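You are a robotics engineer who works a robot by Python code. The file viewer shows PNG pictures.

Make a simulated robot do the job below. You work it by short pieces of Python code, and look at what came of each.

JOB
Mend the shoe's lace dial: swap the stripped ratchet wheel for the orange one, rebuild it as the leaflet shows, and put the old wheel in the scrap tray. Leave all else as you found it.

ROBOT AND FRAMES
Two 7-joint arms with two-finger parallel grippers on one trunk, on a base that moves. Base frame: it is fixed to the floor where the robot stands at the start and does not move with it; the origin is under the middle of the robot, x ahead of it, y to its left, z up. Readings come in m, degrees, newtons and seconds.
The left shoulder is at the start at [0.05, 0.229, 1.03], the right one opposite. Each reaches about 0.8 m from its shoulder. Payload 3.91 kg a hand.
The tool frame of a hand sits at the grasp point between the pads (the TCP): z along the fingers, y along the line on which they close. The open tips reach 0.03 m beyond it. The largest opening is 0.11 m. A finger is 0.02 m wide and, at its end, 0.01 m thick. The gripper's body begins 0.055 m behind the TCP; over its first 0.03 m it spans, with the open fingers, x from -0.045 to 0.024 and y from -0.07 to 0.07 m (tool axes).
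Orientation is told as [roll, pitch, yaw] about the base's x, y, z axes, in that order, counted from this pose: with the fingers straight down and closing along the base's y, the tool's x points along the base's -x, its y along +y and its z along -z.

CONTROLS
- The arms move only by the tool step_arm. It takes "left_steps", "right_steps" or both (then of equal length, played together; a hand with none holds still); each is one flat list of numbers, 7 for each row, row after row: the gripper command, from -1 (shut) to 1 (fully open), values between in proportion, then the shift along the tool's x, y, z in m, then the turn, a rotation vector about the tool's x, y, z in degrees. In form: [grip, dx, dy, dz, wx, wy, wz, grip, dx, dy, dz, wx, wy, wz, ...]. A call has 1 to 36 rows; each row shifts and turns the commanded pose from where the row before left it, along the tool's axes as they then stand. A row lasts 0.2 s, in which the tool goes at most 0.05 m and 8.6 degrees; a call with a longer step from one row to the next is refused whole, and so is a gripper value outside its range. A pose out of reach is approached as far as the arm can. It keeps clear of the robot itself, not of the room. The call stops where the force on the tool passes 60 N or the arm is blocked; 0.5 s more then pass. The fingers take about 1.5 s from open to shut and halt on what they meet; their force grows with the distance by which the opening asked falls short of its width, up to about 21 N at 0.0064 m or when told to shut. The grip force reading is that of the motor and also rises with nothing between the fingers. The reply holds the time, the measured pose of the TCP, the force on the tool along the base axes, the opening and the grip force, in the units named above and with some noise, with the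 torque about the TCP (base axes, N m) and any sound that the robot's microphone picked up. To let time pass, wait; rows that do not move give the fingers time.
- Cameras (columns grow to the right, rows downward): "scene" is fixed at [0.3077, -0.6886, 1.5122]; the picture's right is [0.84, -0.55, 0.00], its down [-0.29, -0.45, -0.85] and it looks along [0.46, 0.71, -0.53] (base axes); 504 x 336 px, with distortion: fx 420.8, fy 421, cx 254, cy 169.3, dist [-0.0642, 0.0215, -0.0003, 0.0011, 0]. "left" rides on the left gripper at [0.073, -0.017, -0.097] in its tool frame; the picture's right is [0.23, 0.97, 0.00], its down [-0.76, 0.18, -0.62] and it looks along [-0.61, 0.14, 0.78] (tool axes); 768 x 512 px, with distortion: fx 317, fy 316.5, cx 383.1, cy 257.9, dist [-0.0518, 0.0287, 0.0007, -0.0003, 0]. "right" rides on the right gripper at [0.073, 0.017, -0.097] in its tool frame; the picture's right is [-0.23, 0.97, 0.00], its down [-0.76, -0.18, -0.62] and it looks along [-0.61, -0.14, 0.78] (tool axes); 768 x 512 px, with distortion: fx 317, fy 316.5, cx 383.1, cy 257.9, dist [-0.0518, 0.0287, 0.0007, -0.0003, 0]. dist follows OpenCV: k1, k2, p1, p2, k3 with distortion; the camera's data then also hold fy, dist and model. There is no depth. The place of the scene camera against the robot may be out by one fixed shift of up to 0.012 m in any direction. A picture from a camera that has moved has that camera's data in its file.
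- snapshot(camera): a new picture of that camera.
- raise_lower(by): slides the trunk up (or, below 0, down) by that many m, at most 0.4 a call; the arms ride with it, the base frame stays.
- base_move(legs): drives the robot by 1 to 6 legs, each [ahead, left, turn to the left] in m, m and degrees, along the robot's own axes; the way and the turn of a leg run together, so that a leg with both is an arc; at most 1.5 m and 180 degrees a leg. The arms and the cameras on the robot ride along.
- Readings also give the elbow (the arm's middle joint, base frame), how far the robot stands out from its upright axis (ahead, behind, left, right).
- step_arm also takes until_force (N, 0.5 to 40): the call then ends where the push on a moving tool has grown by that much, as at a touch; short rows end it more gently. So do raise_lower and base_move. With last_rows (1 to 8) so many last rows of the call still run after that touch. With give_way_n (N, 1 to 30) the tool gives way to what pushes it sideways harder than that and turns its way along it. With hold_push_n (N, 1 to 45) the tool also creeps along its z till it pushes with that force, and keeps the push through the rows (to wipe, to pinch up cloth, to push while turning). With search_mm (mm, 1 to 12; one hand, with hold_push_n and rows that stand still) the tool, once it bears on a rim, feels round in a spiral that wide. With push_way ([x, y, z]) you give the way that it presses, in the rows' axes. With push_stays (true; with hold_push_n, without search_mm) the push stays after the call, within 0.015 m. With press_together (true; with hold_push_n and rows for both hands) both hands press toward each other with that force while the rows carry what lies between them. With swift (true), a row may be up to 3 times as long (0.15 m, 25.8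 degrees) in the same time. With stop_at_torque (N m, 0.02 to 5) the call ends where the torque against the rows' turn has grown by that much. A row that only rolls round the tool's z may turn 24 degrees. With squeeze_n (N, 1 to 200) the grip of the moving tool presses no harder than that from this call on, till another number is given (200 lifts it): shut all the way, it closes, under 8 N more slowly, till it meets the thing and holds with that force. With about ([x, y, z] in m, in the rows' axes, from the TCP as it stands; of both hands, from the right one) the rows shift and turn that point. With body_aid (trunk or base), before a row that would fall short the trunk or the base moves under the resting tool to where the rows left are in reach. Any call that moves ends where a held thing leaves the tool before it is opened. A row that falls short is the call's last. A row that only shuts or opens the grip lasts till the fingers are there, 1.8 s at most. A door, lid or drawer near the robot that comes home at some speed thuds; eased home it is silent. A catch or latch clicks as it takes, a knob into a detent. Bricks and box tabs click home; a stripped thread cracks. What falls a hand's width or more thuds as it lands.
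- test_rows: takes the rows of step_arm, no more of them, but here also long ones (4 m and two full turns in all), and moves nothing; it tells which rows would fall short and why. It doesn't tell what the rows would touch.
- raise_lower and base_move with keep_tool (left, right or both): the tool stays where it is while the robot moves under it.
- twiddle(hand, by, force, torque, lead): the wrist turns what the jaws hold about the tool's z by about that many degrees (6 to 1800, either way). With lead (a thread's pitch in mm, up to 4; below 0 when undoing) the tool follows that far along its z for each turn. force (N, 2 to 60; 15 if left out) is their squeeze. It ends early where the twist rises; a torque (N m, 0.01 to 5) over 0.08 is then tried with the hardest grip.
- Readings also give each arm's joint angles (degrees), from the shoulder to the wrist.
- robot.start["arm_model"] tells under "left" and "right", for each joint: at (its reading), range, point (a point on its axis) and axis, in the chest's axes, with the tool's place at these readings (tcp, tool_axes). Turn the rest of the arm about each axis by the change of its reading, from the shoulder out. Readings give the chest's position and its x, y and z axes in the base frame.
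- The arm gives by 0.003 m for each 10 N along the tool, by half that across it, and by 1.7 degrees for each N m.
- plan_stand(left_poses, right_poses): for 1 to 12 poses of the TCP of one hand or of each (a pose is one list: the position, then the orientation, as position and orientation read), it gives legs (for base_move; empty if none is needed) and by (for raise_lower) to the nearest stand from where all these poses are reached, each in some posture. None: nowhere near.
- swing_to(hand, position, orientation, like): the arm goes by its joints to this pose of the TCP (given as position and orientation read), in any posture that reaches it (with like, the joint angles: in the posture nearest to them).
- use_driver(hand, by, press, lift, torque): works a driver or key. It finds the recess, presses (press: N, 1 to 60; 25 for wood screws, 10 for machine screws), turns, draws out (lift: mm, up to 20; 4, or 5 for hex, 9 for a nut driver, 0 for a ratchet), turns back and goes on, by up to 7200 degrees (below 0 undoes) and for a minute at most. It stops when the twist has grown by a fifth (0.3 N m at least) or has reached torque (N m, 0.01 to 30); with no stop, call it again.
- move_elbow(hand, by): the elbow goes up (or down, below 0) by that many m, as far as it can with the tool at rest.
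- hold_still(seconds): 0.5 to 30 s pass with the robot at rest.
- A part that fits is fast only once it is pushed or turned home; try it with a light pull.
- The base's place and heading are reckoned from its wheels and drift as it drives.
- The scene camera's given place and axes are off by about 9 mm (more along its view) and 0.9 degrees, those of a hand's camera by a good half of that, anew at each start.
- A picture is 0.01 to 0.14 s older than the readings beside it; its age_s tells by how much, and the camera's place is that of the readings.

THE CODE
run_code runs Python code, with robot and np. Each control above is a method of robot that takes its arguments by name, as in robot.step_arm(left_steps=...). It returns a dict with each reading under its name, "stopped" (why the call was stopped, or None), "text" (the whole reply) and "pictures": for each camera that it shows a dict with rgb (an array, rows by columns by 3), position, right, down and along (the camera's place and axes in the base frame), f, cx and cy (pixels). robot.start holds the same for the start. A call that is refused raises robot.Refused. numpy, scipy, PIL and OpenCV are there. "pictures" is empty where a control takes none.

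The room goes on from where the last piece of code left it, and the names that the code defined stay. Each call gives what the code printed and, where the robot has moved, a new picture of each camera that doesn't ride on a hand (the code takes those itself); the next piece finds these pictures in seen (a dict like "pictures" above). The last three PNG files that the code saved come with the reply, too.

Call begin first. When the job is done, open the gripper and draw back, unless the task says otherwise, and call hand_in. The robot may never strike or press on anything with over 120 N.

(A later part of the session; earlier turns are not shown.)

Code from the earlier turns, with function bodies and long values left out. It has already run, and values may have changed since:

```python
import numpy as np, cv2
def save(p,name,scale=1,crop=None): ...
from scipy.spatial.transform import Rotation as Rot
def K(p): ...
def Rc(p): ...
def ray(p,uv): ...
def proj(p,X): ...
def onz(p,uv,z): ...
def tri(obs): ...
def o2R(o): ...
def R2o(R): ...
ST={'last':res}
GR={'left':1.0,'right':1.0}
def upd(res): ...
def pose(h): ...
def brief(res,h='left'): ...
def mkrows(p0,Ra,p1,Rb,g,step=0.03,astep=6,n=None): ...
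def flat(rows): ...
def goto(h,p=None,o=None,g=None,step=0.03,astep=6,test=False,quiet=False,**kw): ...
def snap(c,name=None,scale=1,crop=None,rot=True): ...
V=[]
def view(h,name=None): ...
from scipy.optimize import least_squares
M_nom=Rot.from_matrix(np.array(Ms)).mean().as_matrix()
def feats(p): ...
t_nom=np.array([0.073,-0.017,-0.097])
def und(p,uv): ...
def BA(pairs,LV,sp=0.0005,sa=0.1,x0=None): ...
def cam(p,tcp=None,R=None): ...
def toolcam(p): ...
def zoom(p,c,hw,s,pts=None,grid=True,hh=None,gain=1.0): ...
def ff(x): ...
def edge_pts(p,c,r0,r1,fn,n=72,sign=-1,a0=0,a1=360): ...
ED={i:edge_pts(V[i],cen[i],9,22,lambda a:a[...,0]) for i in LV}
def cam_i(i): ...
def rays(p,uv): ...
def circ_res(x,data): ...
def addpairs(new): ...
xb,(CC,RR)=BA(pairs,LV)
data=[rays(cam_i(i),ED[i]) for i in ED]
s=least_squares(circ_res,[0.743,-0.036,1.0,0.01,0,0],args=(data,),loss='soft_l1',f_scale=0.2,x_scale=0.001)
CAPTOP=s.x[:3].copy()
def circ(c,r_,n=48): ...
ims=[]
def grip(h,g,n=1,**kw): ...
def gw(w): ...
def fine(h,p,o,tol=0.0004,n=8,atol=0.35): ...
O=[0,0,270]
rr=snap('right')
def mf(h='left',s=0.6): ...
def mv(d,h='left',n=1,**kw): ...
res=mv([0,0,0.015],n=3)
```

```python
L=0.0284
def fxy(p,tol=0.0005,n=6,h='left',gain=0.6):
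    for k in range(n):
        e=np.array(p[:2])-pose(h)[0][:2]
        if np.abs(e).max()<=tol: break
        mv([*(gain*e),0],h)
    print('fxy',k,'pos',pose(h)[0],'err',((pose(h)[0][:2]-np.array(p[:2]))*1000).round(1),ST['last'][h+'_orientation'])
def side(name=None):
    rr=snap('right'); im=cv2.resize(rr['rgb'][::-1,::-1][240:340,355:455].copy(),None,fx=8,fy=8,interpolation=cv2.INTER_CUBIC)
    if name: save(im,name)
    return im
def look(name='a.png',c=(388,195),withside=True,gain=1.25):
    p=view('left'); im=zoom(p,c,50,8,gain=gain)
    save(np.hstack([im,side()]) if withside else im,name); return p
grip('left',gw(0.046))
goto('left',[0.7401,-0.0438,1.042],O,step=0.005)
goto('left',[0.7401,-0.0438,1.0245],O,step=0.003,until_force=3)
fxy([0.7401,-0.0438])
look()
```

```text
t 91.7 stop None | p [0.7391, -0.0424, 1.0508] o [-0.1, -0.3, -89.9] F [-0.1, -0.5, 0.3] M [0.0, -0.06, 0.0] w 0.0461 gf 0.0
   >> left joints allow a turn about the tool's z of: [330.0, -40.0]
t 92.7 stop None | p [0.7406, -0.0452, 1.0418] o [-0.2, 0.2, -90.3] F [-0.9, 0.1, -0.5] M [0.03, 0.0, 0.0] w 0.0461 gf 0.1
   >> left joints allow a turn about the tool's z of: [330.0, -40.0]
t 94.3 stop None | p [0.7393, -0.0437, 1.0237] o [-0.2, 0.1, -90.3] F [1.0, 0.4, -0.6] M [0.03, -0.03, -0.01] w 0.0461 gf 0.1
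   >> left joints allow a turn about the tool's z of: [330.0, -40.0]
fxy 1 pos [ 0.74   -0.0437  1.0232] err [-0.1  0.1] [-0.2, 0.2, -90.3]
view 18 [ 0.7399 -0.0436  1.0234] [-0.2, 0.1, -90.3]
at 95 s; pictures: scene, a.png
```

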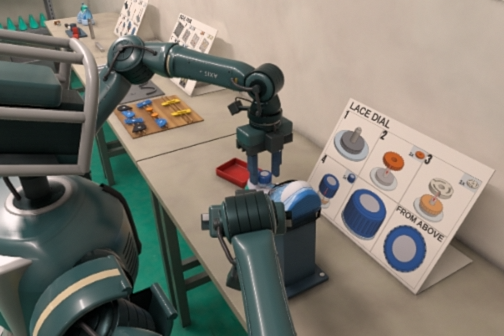

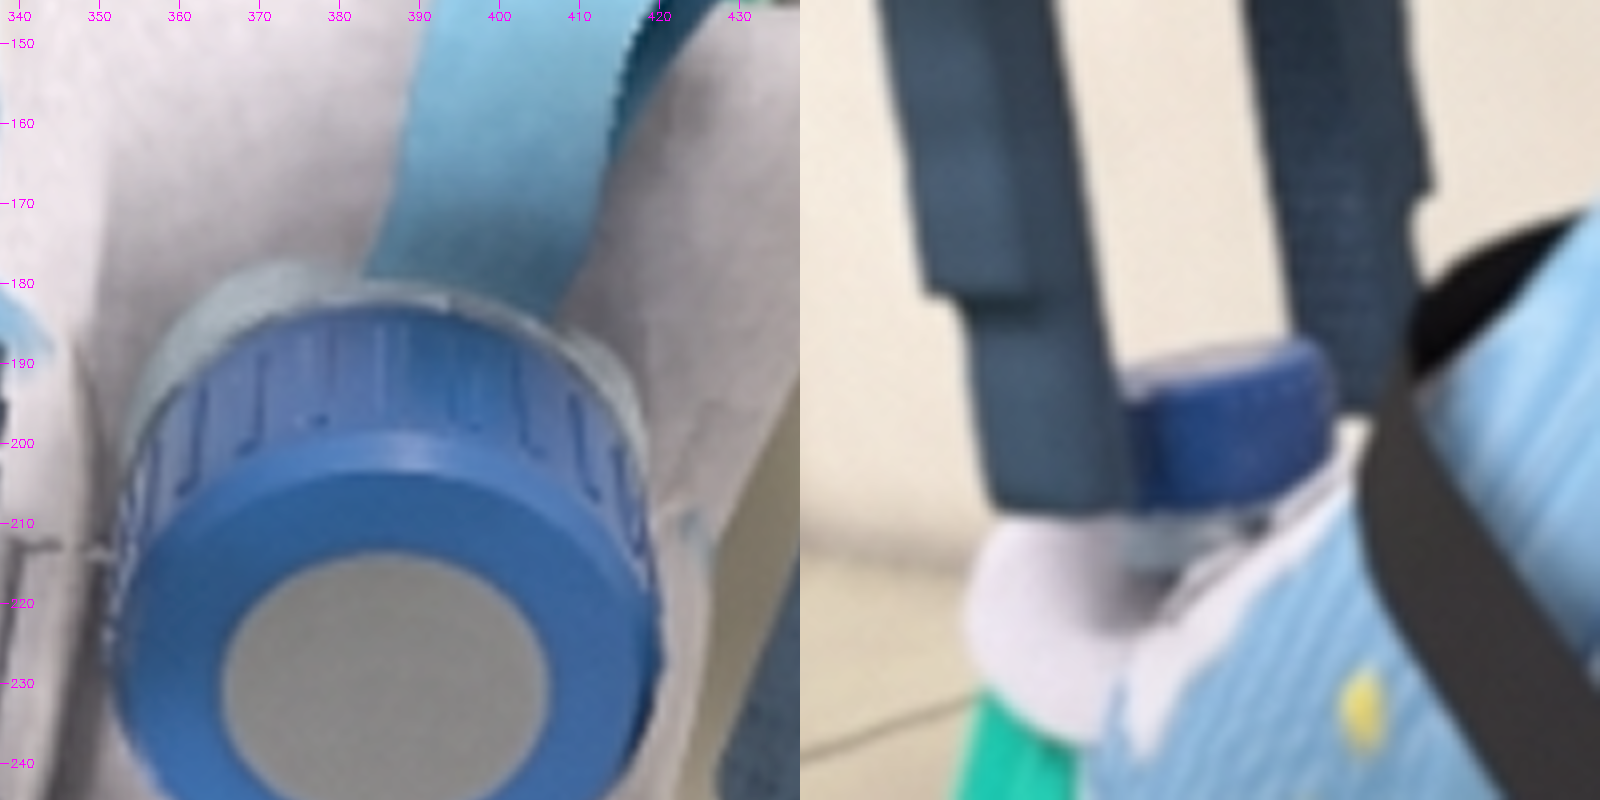

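```python
grip('left',-1,squeeze_n=200)
print(mf()); pgrip=view('left'); CAP_GRIP=pose('left'); print(CAP_GRIP[0])
for k in range(12):
    res=mv([0,0,0.0008]); F=mf(); print(ST['last']['left_position'],ST['last']['left_orientation'],F,ST['last']['left_grip_width'],[x for x in res['text'].split('\n') if 'sound' in x or 'hear' in x or 'click' in x],res['stopped'])
    if F[2]<-22 or pose('left')[0][2]>CAP_GRIP[0][2]+0.005: break
look(c=(388,210))
```

```text
t 96.2 stop None | p [0.7399, -0.0435, 1.0235] o [-0.2, 0.1, -89.7] F [0.3, -0.1, -0.1] M [0.01, 0.03, -0.02] w 0.0305 gf 21.2
   >> left joints allow a turn about the tool's z of: [330.0, -40.0]
[0.13 0.06 0.13]
view 19 [ 0.7399 -0.0435  1.0235] [-0.2, 0.1, -89.7]
[ 0.7399 -0.0435  1.0235]
[0.7399, -0.0435, 1.0235] [-0.2, 0.1, -89.7] [-0.16  0.09  0.31] 0.0304 [] None
[0.74, -0.0435, 1.0235] [-0.3, 0.1, -89.8] [-0.36  0.02 -2.03] 0.0304 [] None
[0.7402, -0.0443, 1.027] [-0.2, 0.1, -89.7] [ 0.14 -0.13 -0.22] 0.0304 ['heard: pop'] None
[0.7402, -0.0438, 1.0287] [-0.2, 0.1, -89.7] [ 0.28 -0.25 -0.49] 0.0304 [] None
view 20 [ 0.7402 -0.0438  1.0287] [-0.2, 0.1, -89.7]
at 102 s; pictures: scene, a.png
```

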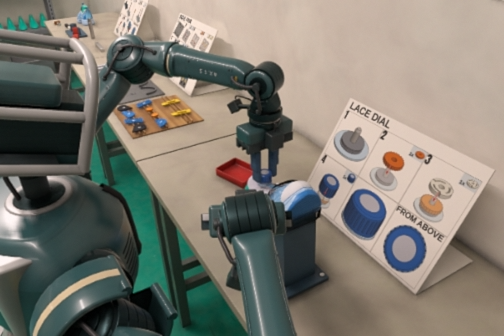

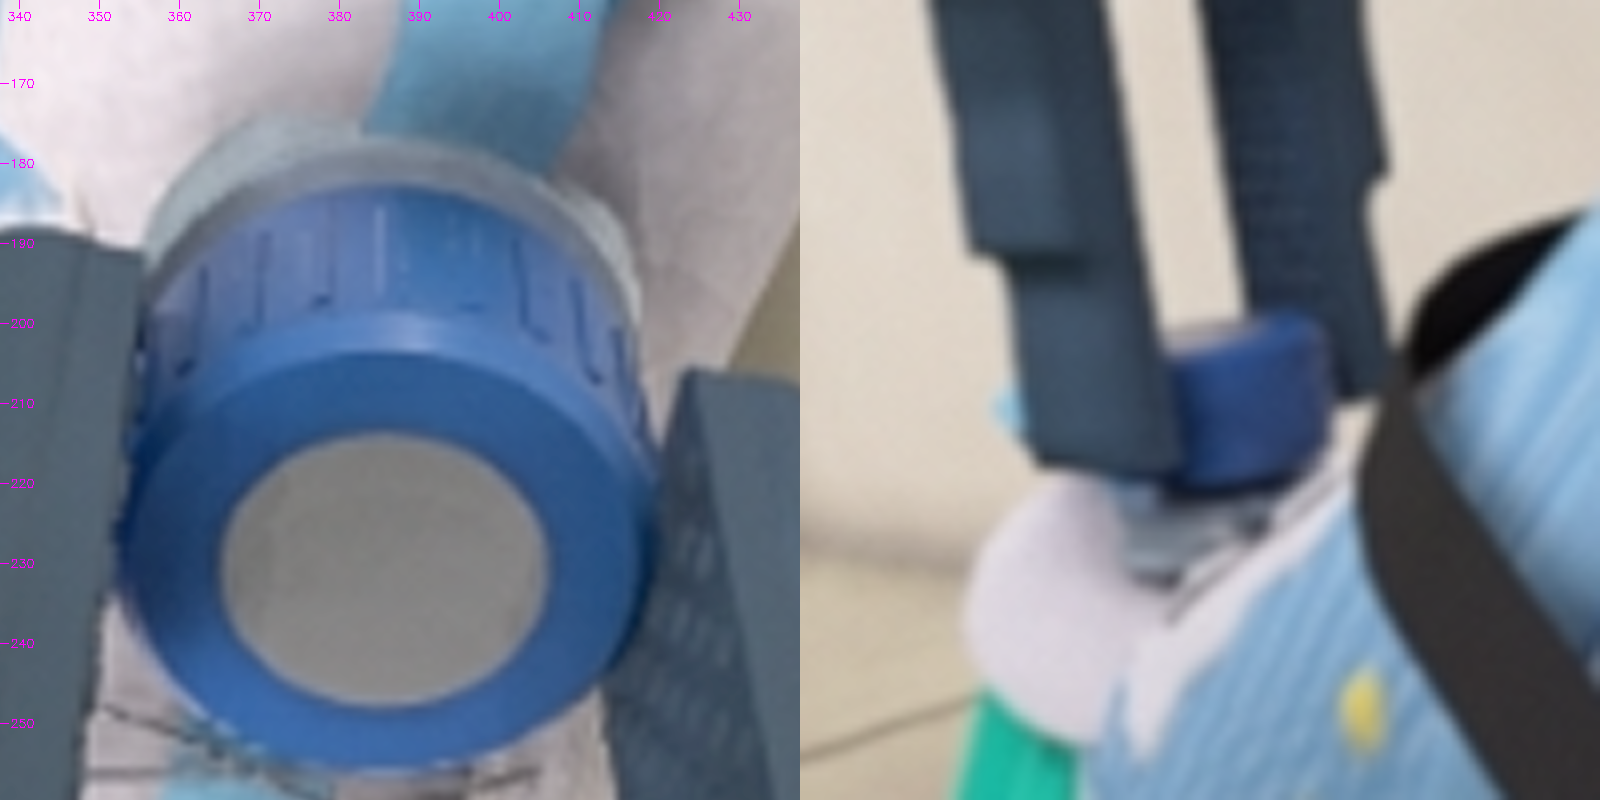

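```python
res=mv([0,0,0.016],n=10); brief(res)
res=mv([0,0,0.03],n=5); brief(res)
look(c=(388,180))
```

```text
t 104.1 stop None | p [0.7393, -0.0438, 1.0435] o [-0.2, 0.1, -89.8] F [-0.6, 0.7, -0.4] M [0.01, 0.0, 0.02] w 0.0304 gf 21.1
   >> left joints allow a turn about the tool's z of: [330.0, -40.0]
t 105.5 stop None | p [0.7402, -0.0442, 1.0725] o [-0.2, 0.1, -89.8] F [0.6, -0.1, 1.2] M [-0.01, -0.02, 0.01] w 0.0304 gf 21.2
   >> left joints allow a turn about the tool's z of: [330.0, -40.0]
view 21 [ 0.7402 -0.0443  1.0727] [-0.2, 0.1, -89.8]
at 106 s; pictures: scene, a.png
```

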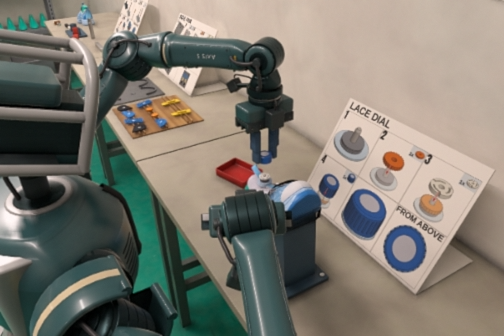

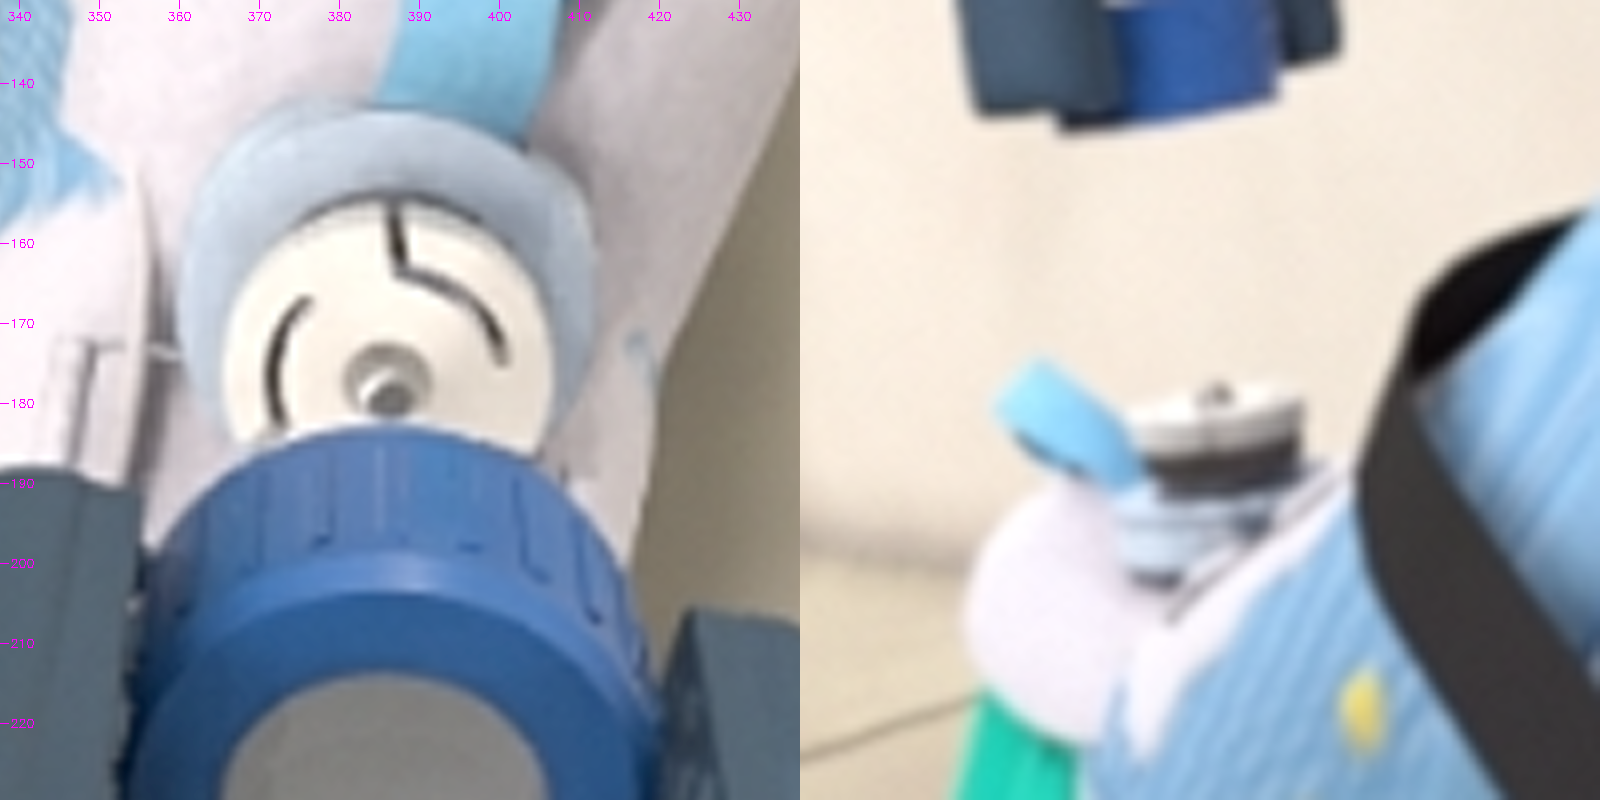

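```python
print('board top corners',tri([(cam_i(9),(371,33)),(cam_i(10),(417,161)),(cam_i(11),(349,161)),(cam_i(12),(332,111))]))
goto('left',[0.74,0.0,1.10],O,quiet=True)
goto('left',[0.73,0.20,1.08],O,quiet=True)
goto('left',[0.73,0.20,0.855],O,step=0.025)
view('left','b.png')
res=mv([0,0,-0.04],n=36,until_force=2.5); brief(res); print(mf())
look(c=(388,210),withside=False)
```

```text
board top corners (array([0.6977, 0.1468, 0.8088]), [array([-0.2, -0.3]), array([-0.7, -0.1]), array([0.5, 0.6]), array([ 0.2, -0.2])])
t 111.1 stop None | p [0.7322, 0.2025, 0.854] o [0.0, 0.3, -89.8] F [0.2, -0.3, -0.5] M [0.0, -0.02, -0.03] w 0.0304 gf 21.2
   >> left joints allow a turn about the tool's z of: [310.0, -40.0]
view 22 [0.7323 0.2025 0.8545] [0.0, 0.3, -89.9]
t 116.4 stop stopped in row 22 (left hand): the force on the tool changed by as much as was asked; the commanded pose now lies on the row's line, as far along as the tool got | p [0.7318, 0.2008, 0.8333] o [0.0, 0.3, -89.9] F [0.8, 0.2, -0.6] M [0.01, 0.01, 0.02] w 0.0304 gf 21.2
   >> left joints allow a turn about the tool's z of: [310.0, -30.0]
   >> stopped in row 22 (left hand): the force on the tool changed by as much as was asked; the commanded pose now lies on the row's line, as far along as the tool got
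[ 0.25 -0.06 -0.11]
view 23 [0.7318 0.2008 0.8333] [0.0, 0.3, -89.9]
at 117 s; pictures: scene, b.png, a.png
```

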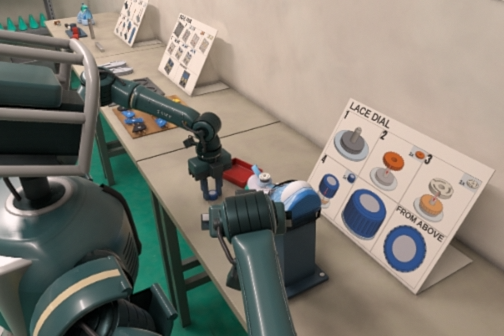

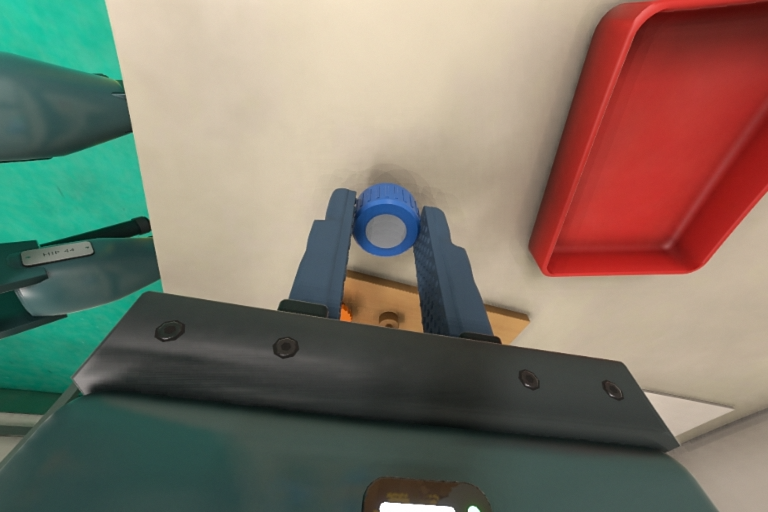

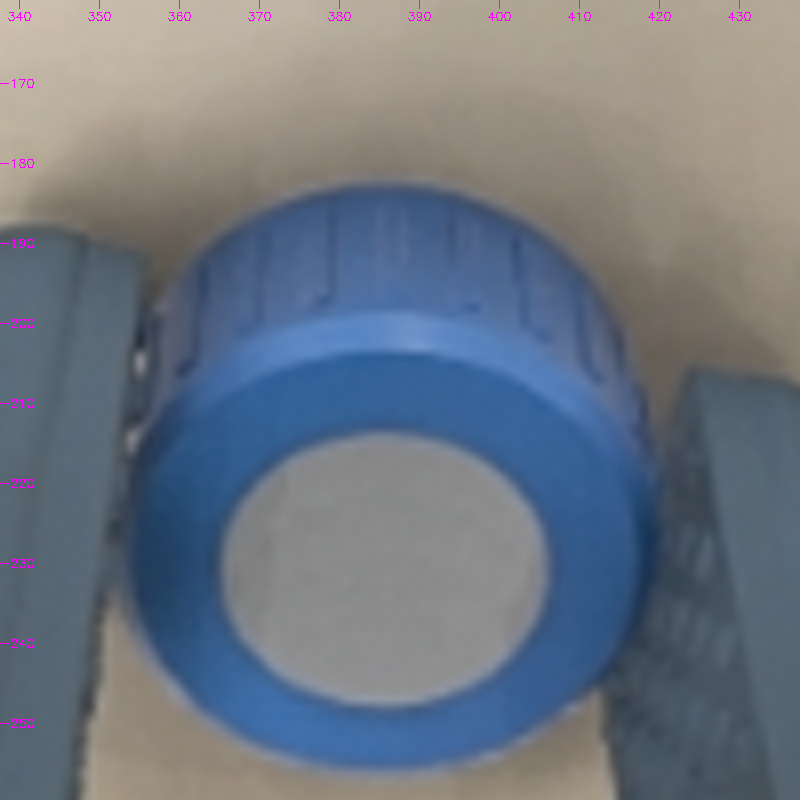

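```python
for k in range(4):
    mv([0,0,-0.0006]); F=mf(); print(pose('left')[0],F)
    if F[2]>1: break
CAP_PARK=pose('left'); print(CAP_PARK[0])
grip('left',gw(0.042))
mv([0,0,0.03],n=4); look('b.png',withside=False)
goto('left',[0.73,0.19,1.08],O,quiet=True)
goto('left',[0.7401,-0.0436,1.07],O,quiet=True); view('left')
goto('left',[0.7401,-0.0436,1.045],O,quiet=True,step=0.01); look('a.png')
```

```text
[0.7318 0.2008 0.8333] [-0.36 -0.22  0.33]
[0.7318 0.2008 0.8333] [-0.07  0.4   2.51]
[0.7318 0.2008 0.8333]
t 119.8 stop None | p [0.731, 0.2005, 0.8325] o [0.0, 0.3, -89.9] F [-0.9, -0.1, -0.1] M [-0.02, 0.03, 0.02] w 0.0421 gf 0.1
   >> left joints allow a turn about the tool's z of: [310.0, -30.0]
view 24 [0.7301 0.2012 0.8611] [0.0, 0.4, -89.8]
view 25 [ 0.7423 -0.0463  1.0706] [0.0, 0.0, -90.1]
view 26 [ 0.7384 -0.0447  1.0462] [0.0, 0.0, -90.1]
at 128 s; pictures: scene, b.png, a.png
```

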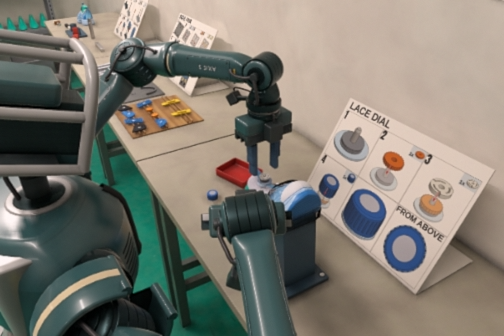

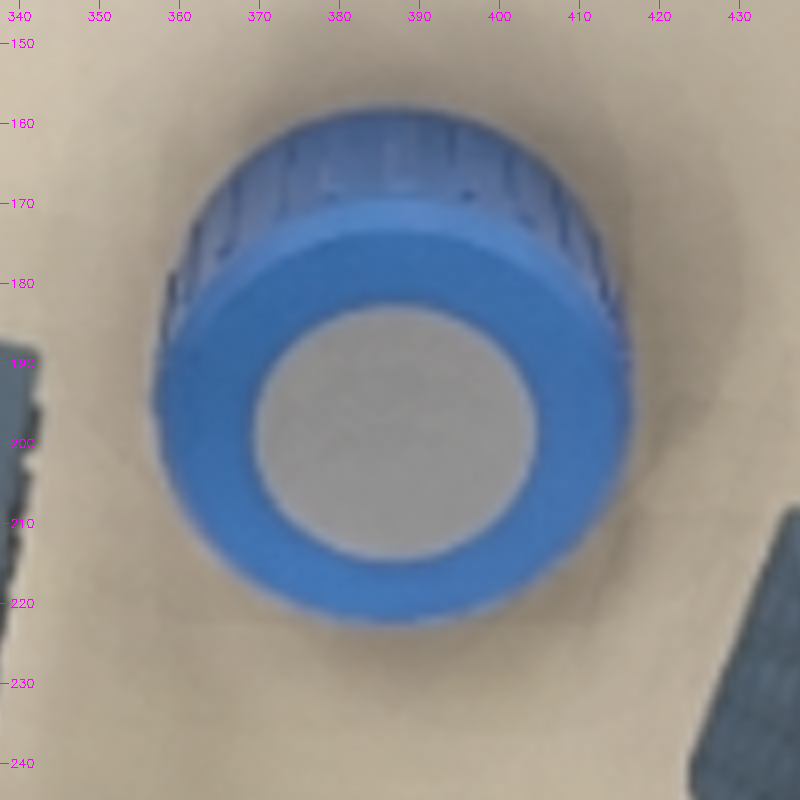

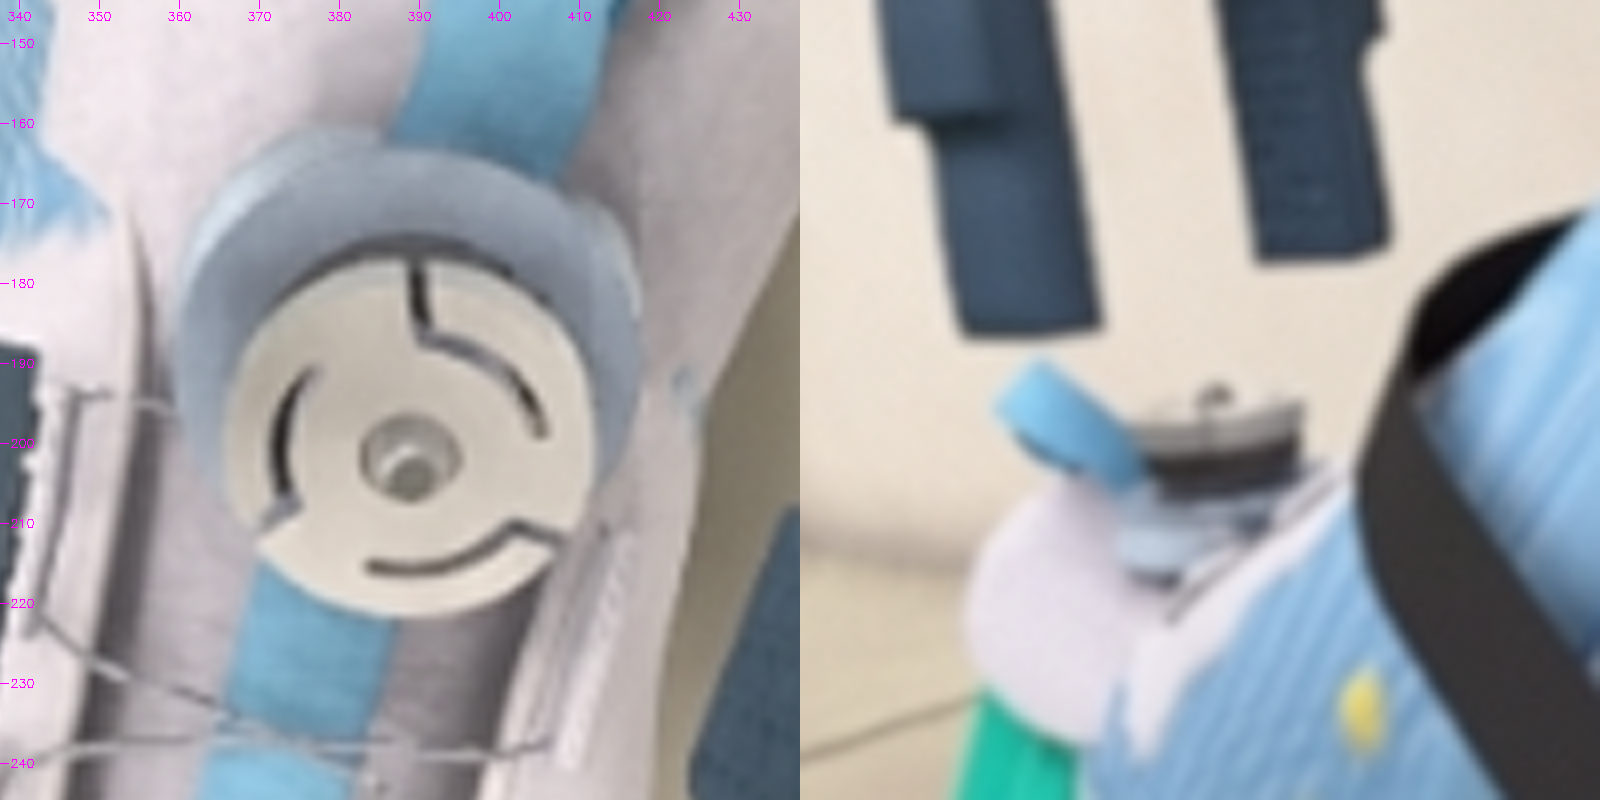

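```python
AX=np.array([0.7401,-0.0436])
def onaxis(p,uv,ax):
    o,d=ray(cam(p),uv); t=((ax-o[:2])@d[:2])/(d[:2]@d[:2]); return o+d*t
print(onaxis(V[26],(389,201.7),AX),onaxis(V[26],(388.8,203.7),AX))
def touch(maxd=0.012,step=0.0007,thr=1.0):
    z0=pose('left')[0][2]
    while z0-pose('left')[0][2]<maxd:
        r_=mv([0,0,-step]); F=mf(); print('  ',pose('left')[0],F,[x for x in r_['text'].split('\n') if 'heard' in x],r_['stopped'] or '')
        if F[2]>thr: return True
    return False
grip('left',gw(0.011))
goto('left',[*AX,1.036],O,quiet=True,step=0.004); fxy(AX)
touch(); look()
Z_DISC=pose('left')[0][2]
mv([0,0,0.008],n=2); print(pose('left')[0])
```

```text
[ 0.7403 -0.0436  1.0055] [ 0.7401 -0.0436  1.0075]
t 128.3 stop None | p [0.7385, -0.0426, 1.0457] o [0.0, 0.0, -90.1] F [0.5, -0.2, -0.7] M [0.04, 0.01, -0.02] w 0.0109 gf 0.1
   >> left joints allow a turn about the tool's z of: [330.0, -40.0]
fxy 1 pos [ 0.7405 -0.0436  1.0366] err [0.4 0. ] [0.0, 0.0, -90.1]
   [ 0.7404 -0.0437  1.0367] [-0.11  0.14 -0.25] [] 
   [ 0.7391 -0.0435  1.0343] [-0.01  0.18 -0.11] [] 
   [ 0.7392 -0.0435  1.0344] [ 0.05 -0.08 -0.22] [] 
   [ 0.7403 -0.0435  1.0337] [-0.16 -0.09 -0.14] [] 
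   [ 0.7392 -0.0429  1.0329] [ 0.1   0.06 -0.05] [] 
   [ 0.7392 -0.0429  1.0329] [-0.03 -0.12 -0.35] [] 
   [ 0.7388 -0.0436  1.0319] [ 0.37 -0.3  -0.29] [] 
   [ 0.7388 -0.0436  1.0319] [-0.04  0.15  0.41] [] 
   [ 0.7394 -0.0439  1.0319] [ 0.22 -0.29  2.1 ] [] 
view 27 [ 0.7394 -0.0439  1.0319] [0.1, 0.0, -90.1]
[ 0.7401 -0.0433  1.0377]
at 140 s; pictures: scene, a.png
```

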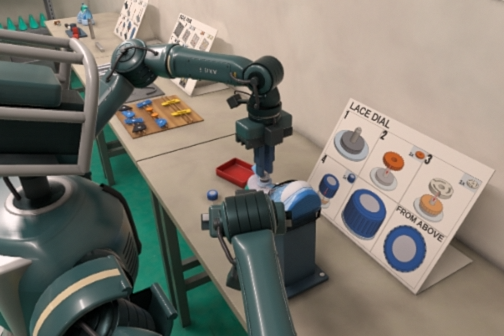

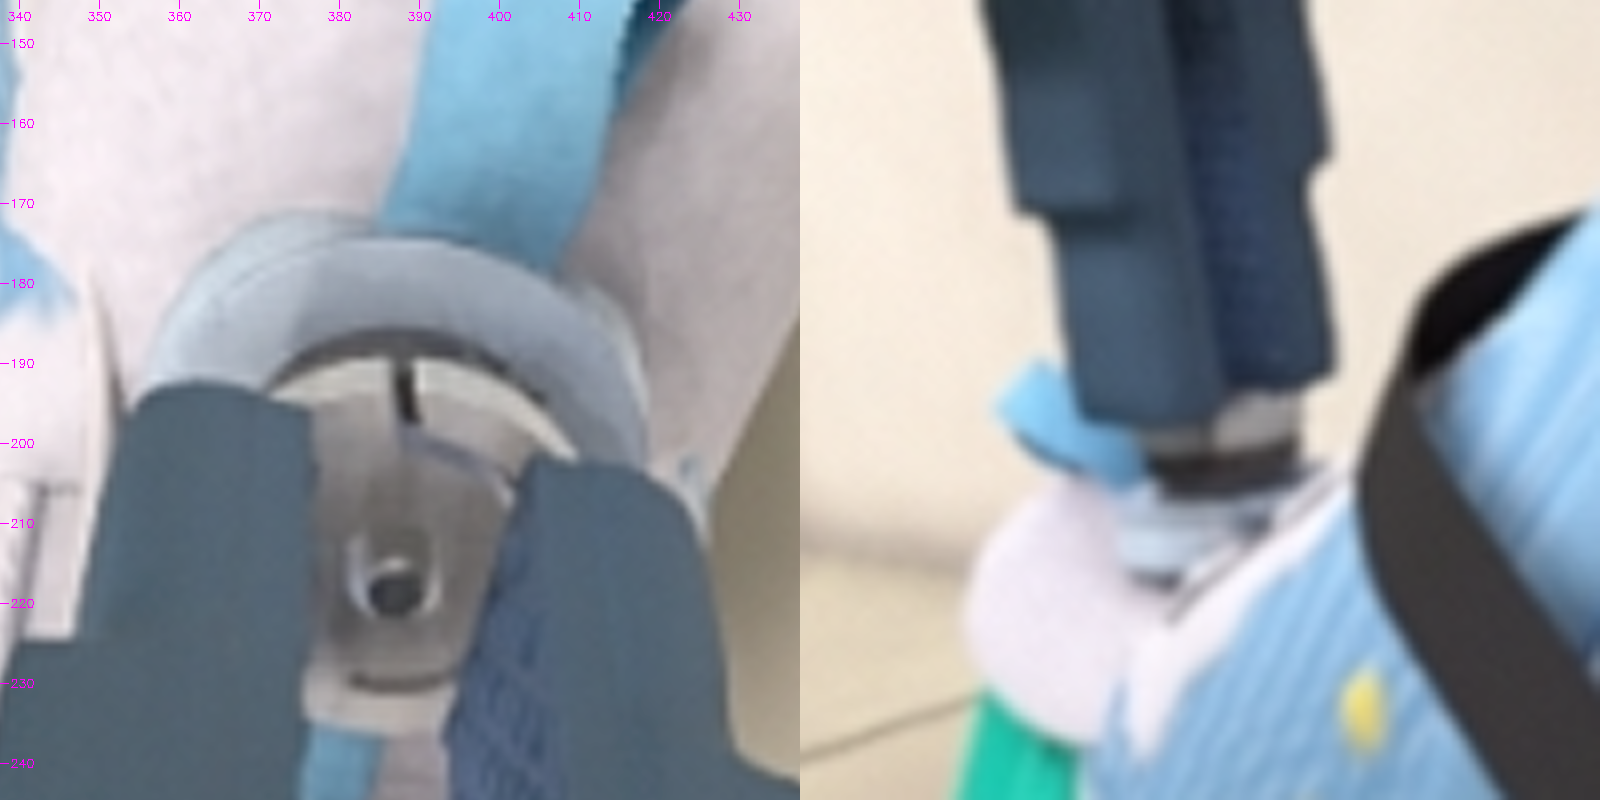

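```python
def settle(p,tol=(0.0005,0.0005,0.0004),n=25,gain=0.5,h='left',maxF=4):
    p=np.array(p,float); tol=np.array(tol)
    for k in range(n):
        e=p-pose(h)[0]
        if np.all(np.abs(e)<=tol):
            F=mf(h,1.0); e=p-pose(h)[0]
            if np.all(np.abs(e)<=tol*1.2): break
        d=np.clip(gain*e,-0.002,0.002); d[np.abs(e)<tol*0.5]=0
        r_=mv(d,h)
        if r_['stopped'] or np.linalg.norm(r_[h+'_contact_force'])>maxF: print('force!',r_[h+'_contact_force']); break
    print('settle',k,'pos',pose(h)[0],'err',((pose(h)[0]-p)*1000).round(1),ST['last'][h+'_orientation'])
grip('left',gw(0.034))
goto('left',[*AX,1.030],O,quiet=True,step=0.003)
settle([*AX,1.0287])
look(c=(388,205))
```

```text
t 140.6 stop None | p [0.74, -0.0434, 1.0377] o [0.0, 0.0, -90.1] F [-0.6, 0.0, 0.7] M [-0.01, -0.04, 0.0] w 0.0341 gf 0.1
   >> left joints allow a turn about the tool's z of: [330.0, -40.0]
settle 10 pos [ 0.74   -0.0436  1.0289] err [-0.1  0.   0.2] [-0.1, 0.0, -89.5]
view 28 [ 0.74   -0.0436  1.0289] [-0.1, 0.0, -89.5]
at 148 s; pictures: scene, a.png
```

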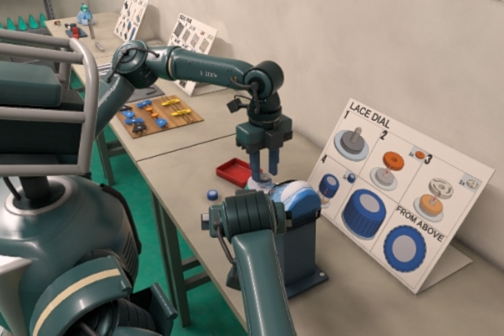

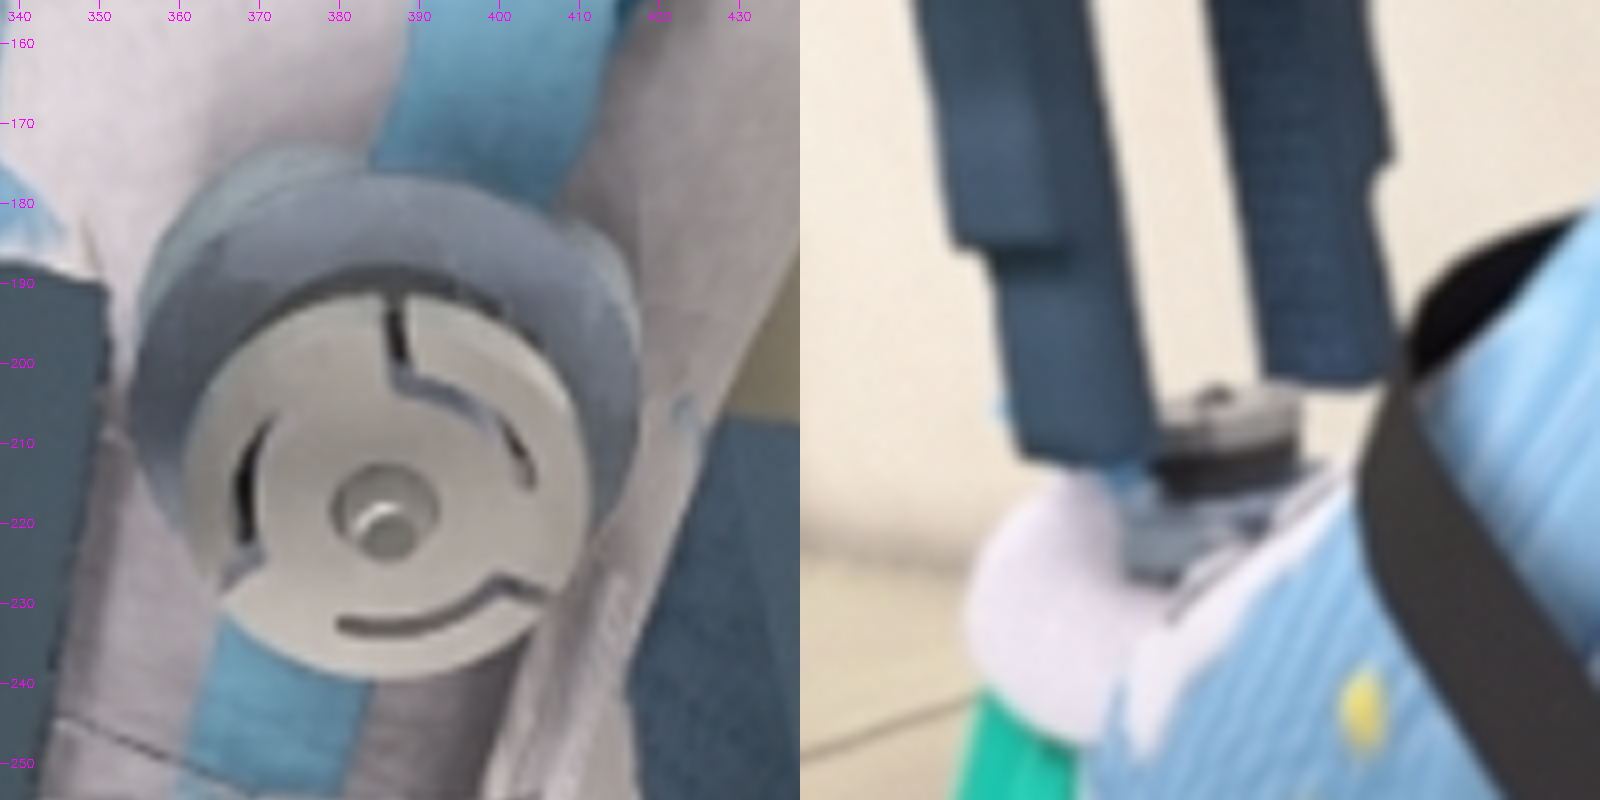

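```python
grip('left',-1,squeeze_n=12); print(mf()); DISC_GRIP=pose('left'); print(DISC_GRIP[0],ST['last']['left_grip_width'])
look('b.png',c=(388,205)); pdisc=V[-1]
res=mv([0,0,0.012],n=12); brief(res)
look(c=(388,205))
```

```text
t 148.6 stop None | p [0.74, -0.0436, 1.0289] o [0.0, 0.0, -89.5] F [-0.1, -0.4, -0.2] M [0.02, 0.03, 0.01] w 0.0227 gf 9.8
   >> left joints allow a turn about the tool's z of: [330.0, -40.0]
[-0.24 -0.39 -0.06]
[ 0.74   -0.0436  1.0289] 0.0225
view 29 [ 0.74   -0.0436  1.0289] [-0.1, 0.0, -89.5]
t 152.5 stop None | p [0.7402, -0.0429, 1.0406] o [-0.1, 0.0, -89.5] F [0.5, 0.4, -0.3] M [0.0, 0.01, -0.03] w 0.0225 gf 12.9
   >> left joints allow a turn about the tool's z of: [330.0, -40.0]
view 30 [ 0.7401 -0.043   1.0407] [0.0, 0.0, -89.5]
at 153 s; pictures: scene, b.png, a.png
```

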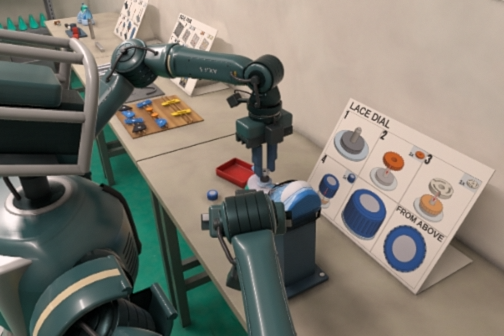

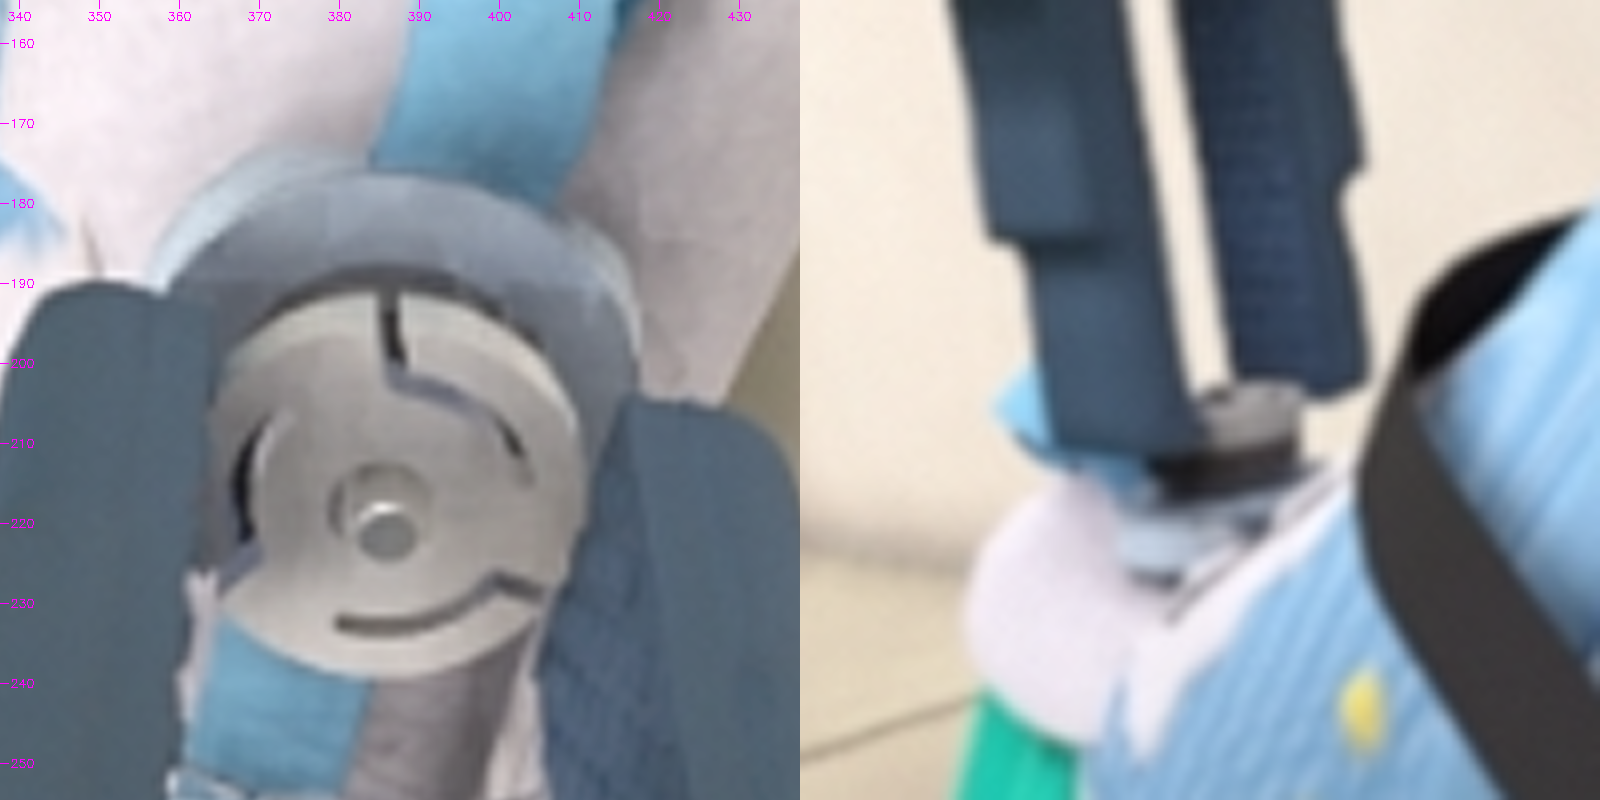

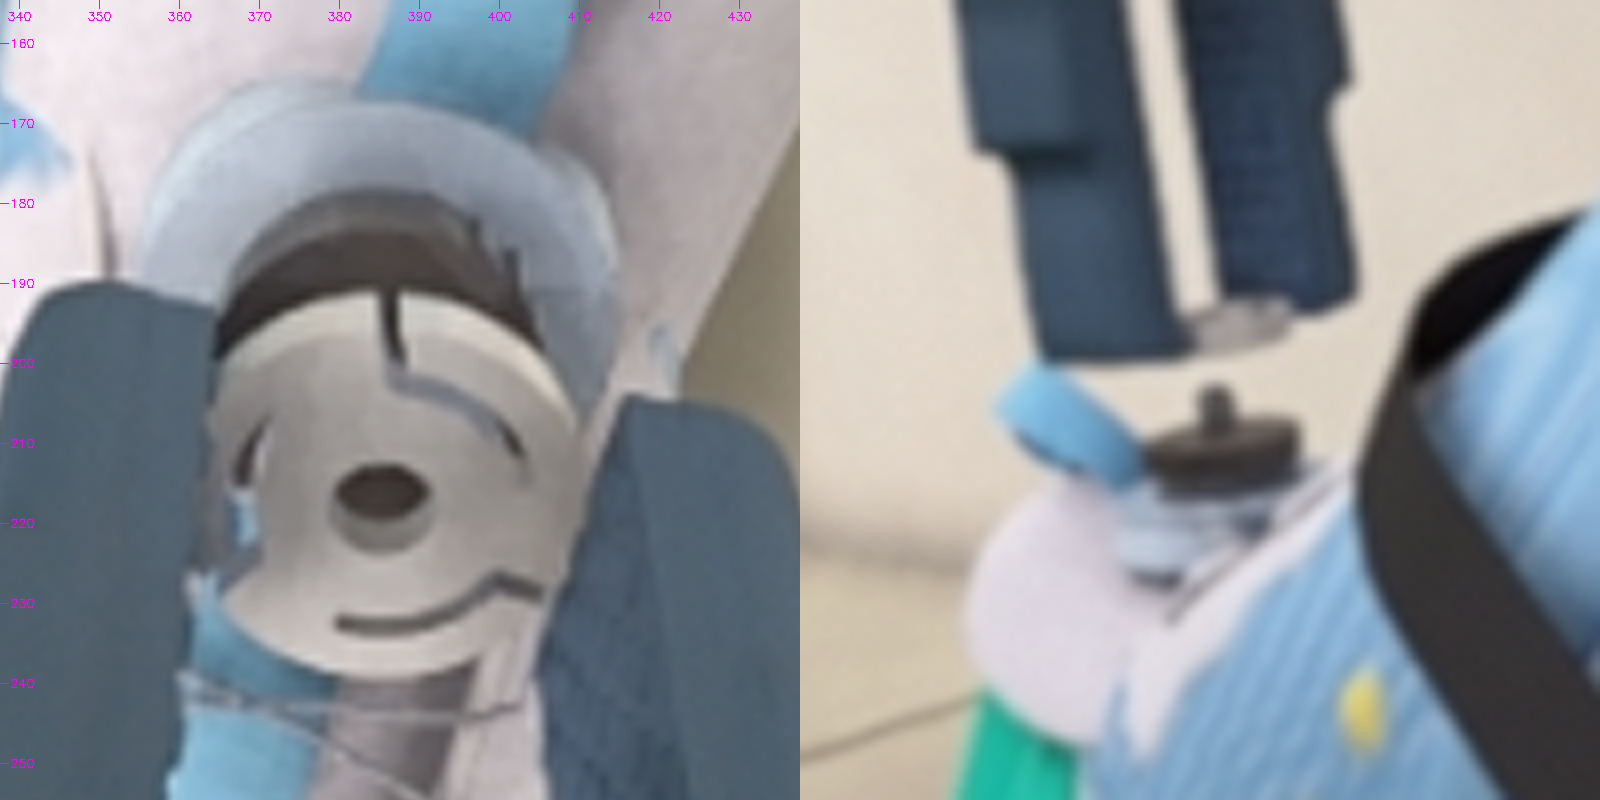

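```python
P3=np.array([0.7931,0.1097]); P1=np.array([0.7177,0.1174])
mv([0,0,0.04],n=4)
goto('left',[0.785,0.125,1.08],O,quiet=True,step=0.02)
goto('left',[0.793,0.12,0.90],O,step=0.02)
goto('left',[*P3,0.875],O,step=0.004,until_force=4)
settle([*P3,0.875],tol=(0.0006,0.0006,0.002))
p=look('b.png',c=(388,200),withside=False); print(proj(cam(p),[*P3,0.8215]))
save(p,'c.png')
```

```text
t 158.6 stop None | p [0.7934, 0.1204, 0.9011] o [-0.1, -0.2, -90.0] F [0.7, 0.4, 0.1] M [0.01, 0.02, -0.01] w 0.0225 gf 12.0
   >> left joints allow a turn about the tool's z of: [310.0, -40.0]
t 160.7 stop None | p [0.7956, 0.1102, 0.8727] o [0.3, 0.4, -90.0] F [0.6, -0.2, -0.6] M [-0.01, -0.04, -0.01] w 0.0225 gf 12.5
   >> left joints allow a turn about the tool's z of: [310.0, -40.0]
settle 2 pos [0.7931 0.1101 0.8745] err [ 0.   0.4 -0.5] [0.3, 0.4, -90.0]
view 31 [0.7931 0.1101 0.8745] [0.3, 0.4, -90.0]
[[384.0015 192.9722]]
at 163 s; pictures: scene, b.png, c.png
```

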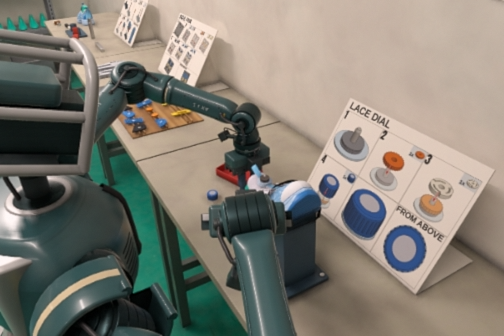

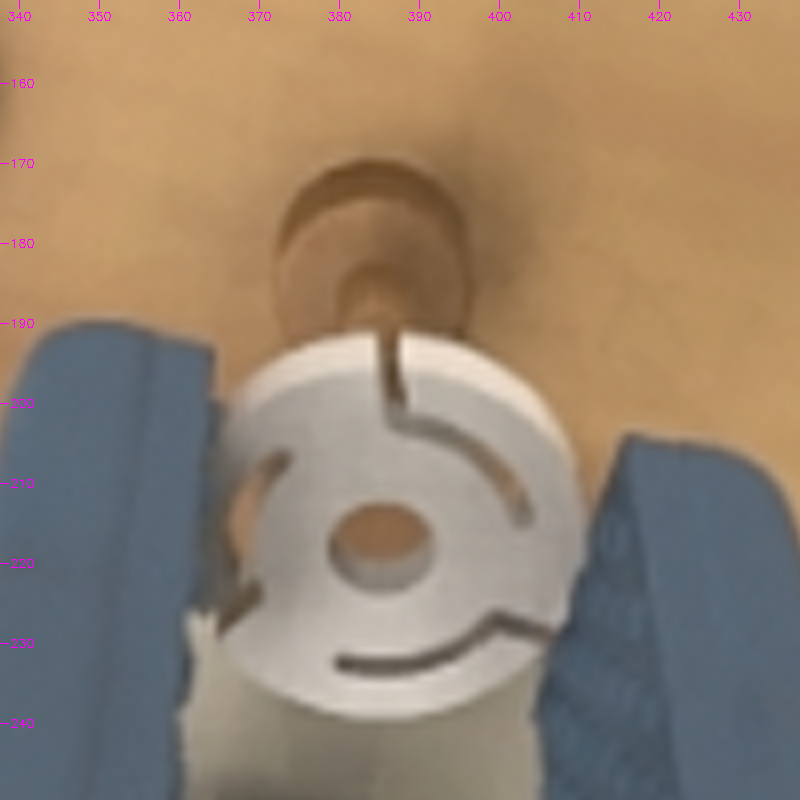

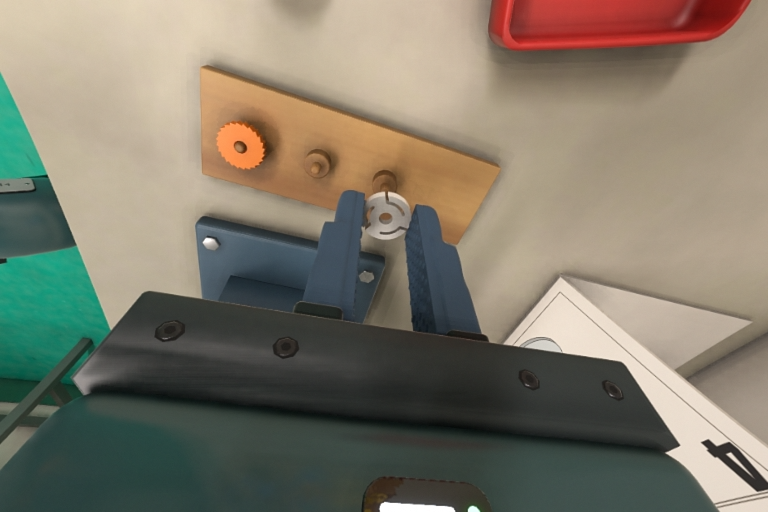

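```python
def descend(xy,zmin,step=0.0008,thr=1.0,tol=0.0005,n=60,gain=0.4):
    xy=np.array(xy[:2])
    for k in range(n):
        p=pose('left')[0]; e=xy-p[:2]
        if p[2]<=zmin: return 'zmin'
        dz=-step if np.abs(e).max()<2*tol else 0
        d=gain*e; d[np.abs(e)<tol*0.5]=0
        r_=mv([*d,dz]); F=mf()
        print('  ',pose('left')[0],F,[x for x in r_['text'].split('\n') if 'heard' in x],r_['stopped'] or '')
        if F[2]>thr or np.linalg.norm(F[:2])>3 or r_['stopped']: return 'contact'
mv([0,0,-0.018],n=9,until_force=3)
settle([*P3,0.8545],tol=(0.0005,0.0005,0.001))
look('b.png',c=(388,210),withside=False)
print(descend(P3,0.843))
look('a.png',c=(388,210),withside=False)
```

```text
settle 6 pos [0.7933 0.1098 0.8544] err [ 0.2  0.1 -0.1] [0.3, 0.4, -90.0]
view 32 [0.7933 0.1098 0.8544] [0.3, 0.4, -90.0]
   [0.793  0.1093 0.8538] [-0.1  -0.1   0.06] [] 
   [0.7927 0.1109 0.8526] [ 0.22 -0.05 -0.14] [] 
   [0.7924 0.1091 0.8532] [-0.09 -0.08 -0.02] [] 
   [0.7915 0.1085 0.8515] [0.15 0.04 0.06] [] 
   [0.7918 0.1106 0.8517] [ 0.14 -0.04 -0.14] [] 
   [0.7947 0.1093 0.8526] [ 0.08 -0.23  0.19] [] 
   [0.7948 0.1093 0.8526] [ 0.42  0.36 -0.3 ] [] 
   [0.7937 0.11   0.8512] [-0.19  0.07 -0.14] [] 
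   [0.7928 0.1095 0.8506] [ 0.01 -0.02  0.23] [] 
   [0.7928 0.1094 0.8507] [-0.1   0.23  0.08] [] 
   [0.7931 0.1094 0.8491] [-0.29  0.01 -0.16] [] 
   [0.7931 0.1094 0.8492] [-0.28 -0.1   0.  ] [] 
   [0.7921 0.1102 0.8483] [-0.19  0.36  0.23] [] 
   [0.7922 0.1102 0.8484] [ 0.09 -0.24 -0.19] [] 
   [0.7932 0.1094 0.847 ] [-0.56  0.07 -0.23] [] 
   [0.7939 0.1081 0.846 ] [-0.03 -0.04  0.69] [] 
   [0.7931 0.1102 0.8468] [-0.2  -0.2  -0.22] [] 
   [0.7931 0.1102 0.8467] [0.2  0.49 2.61] [] 
contact
view 33 [0.7931 0.1102 0.8467] [0.3, 0.4, -90.0]
at 189 s; pictures: scene, b.png, a.png
```

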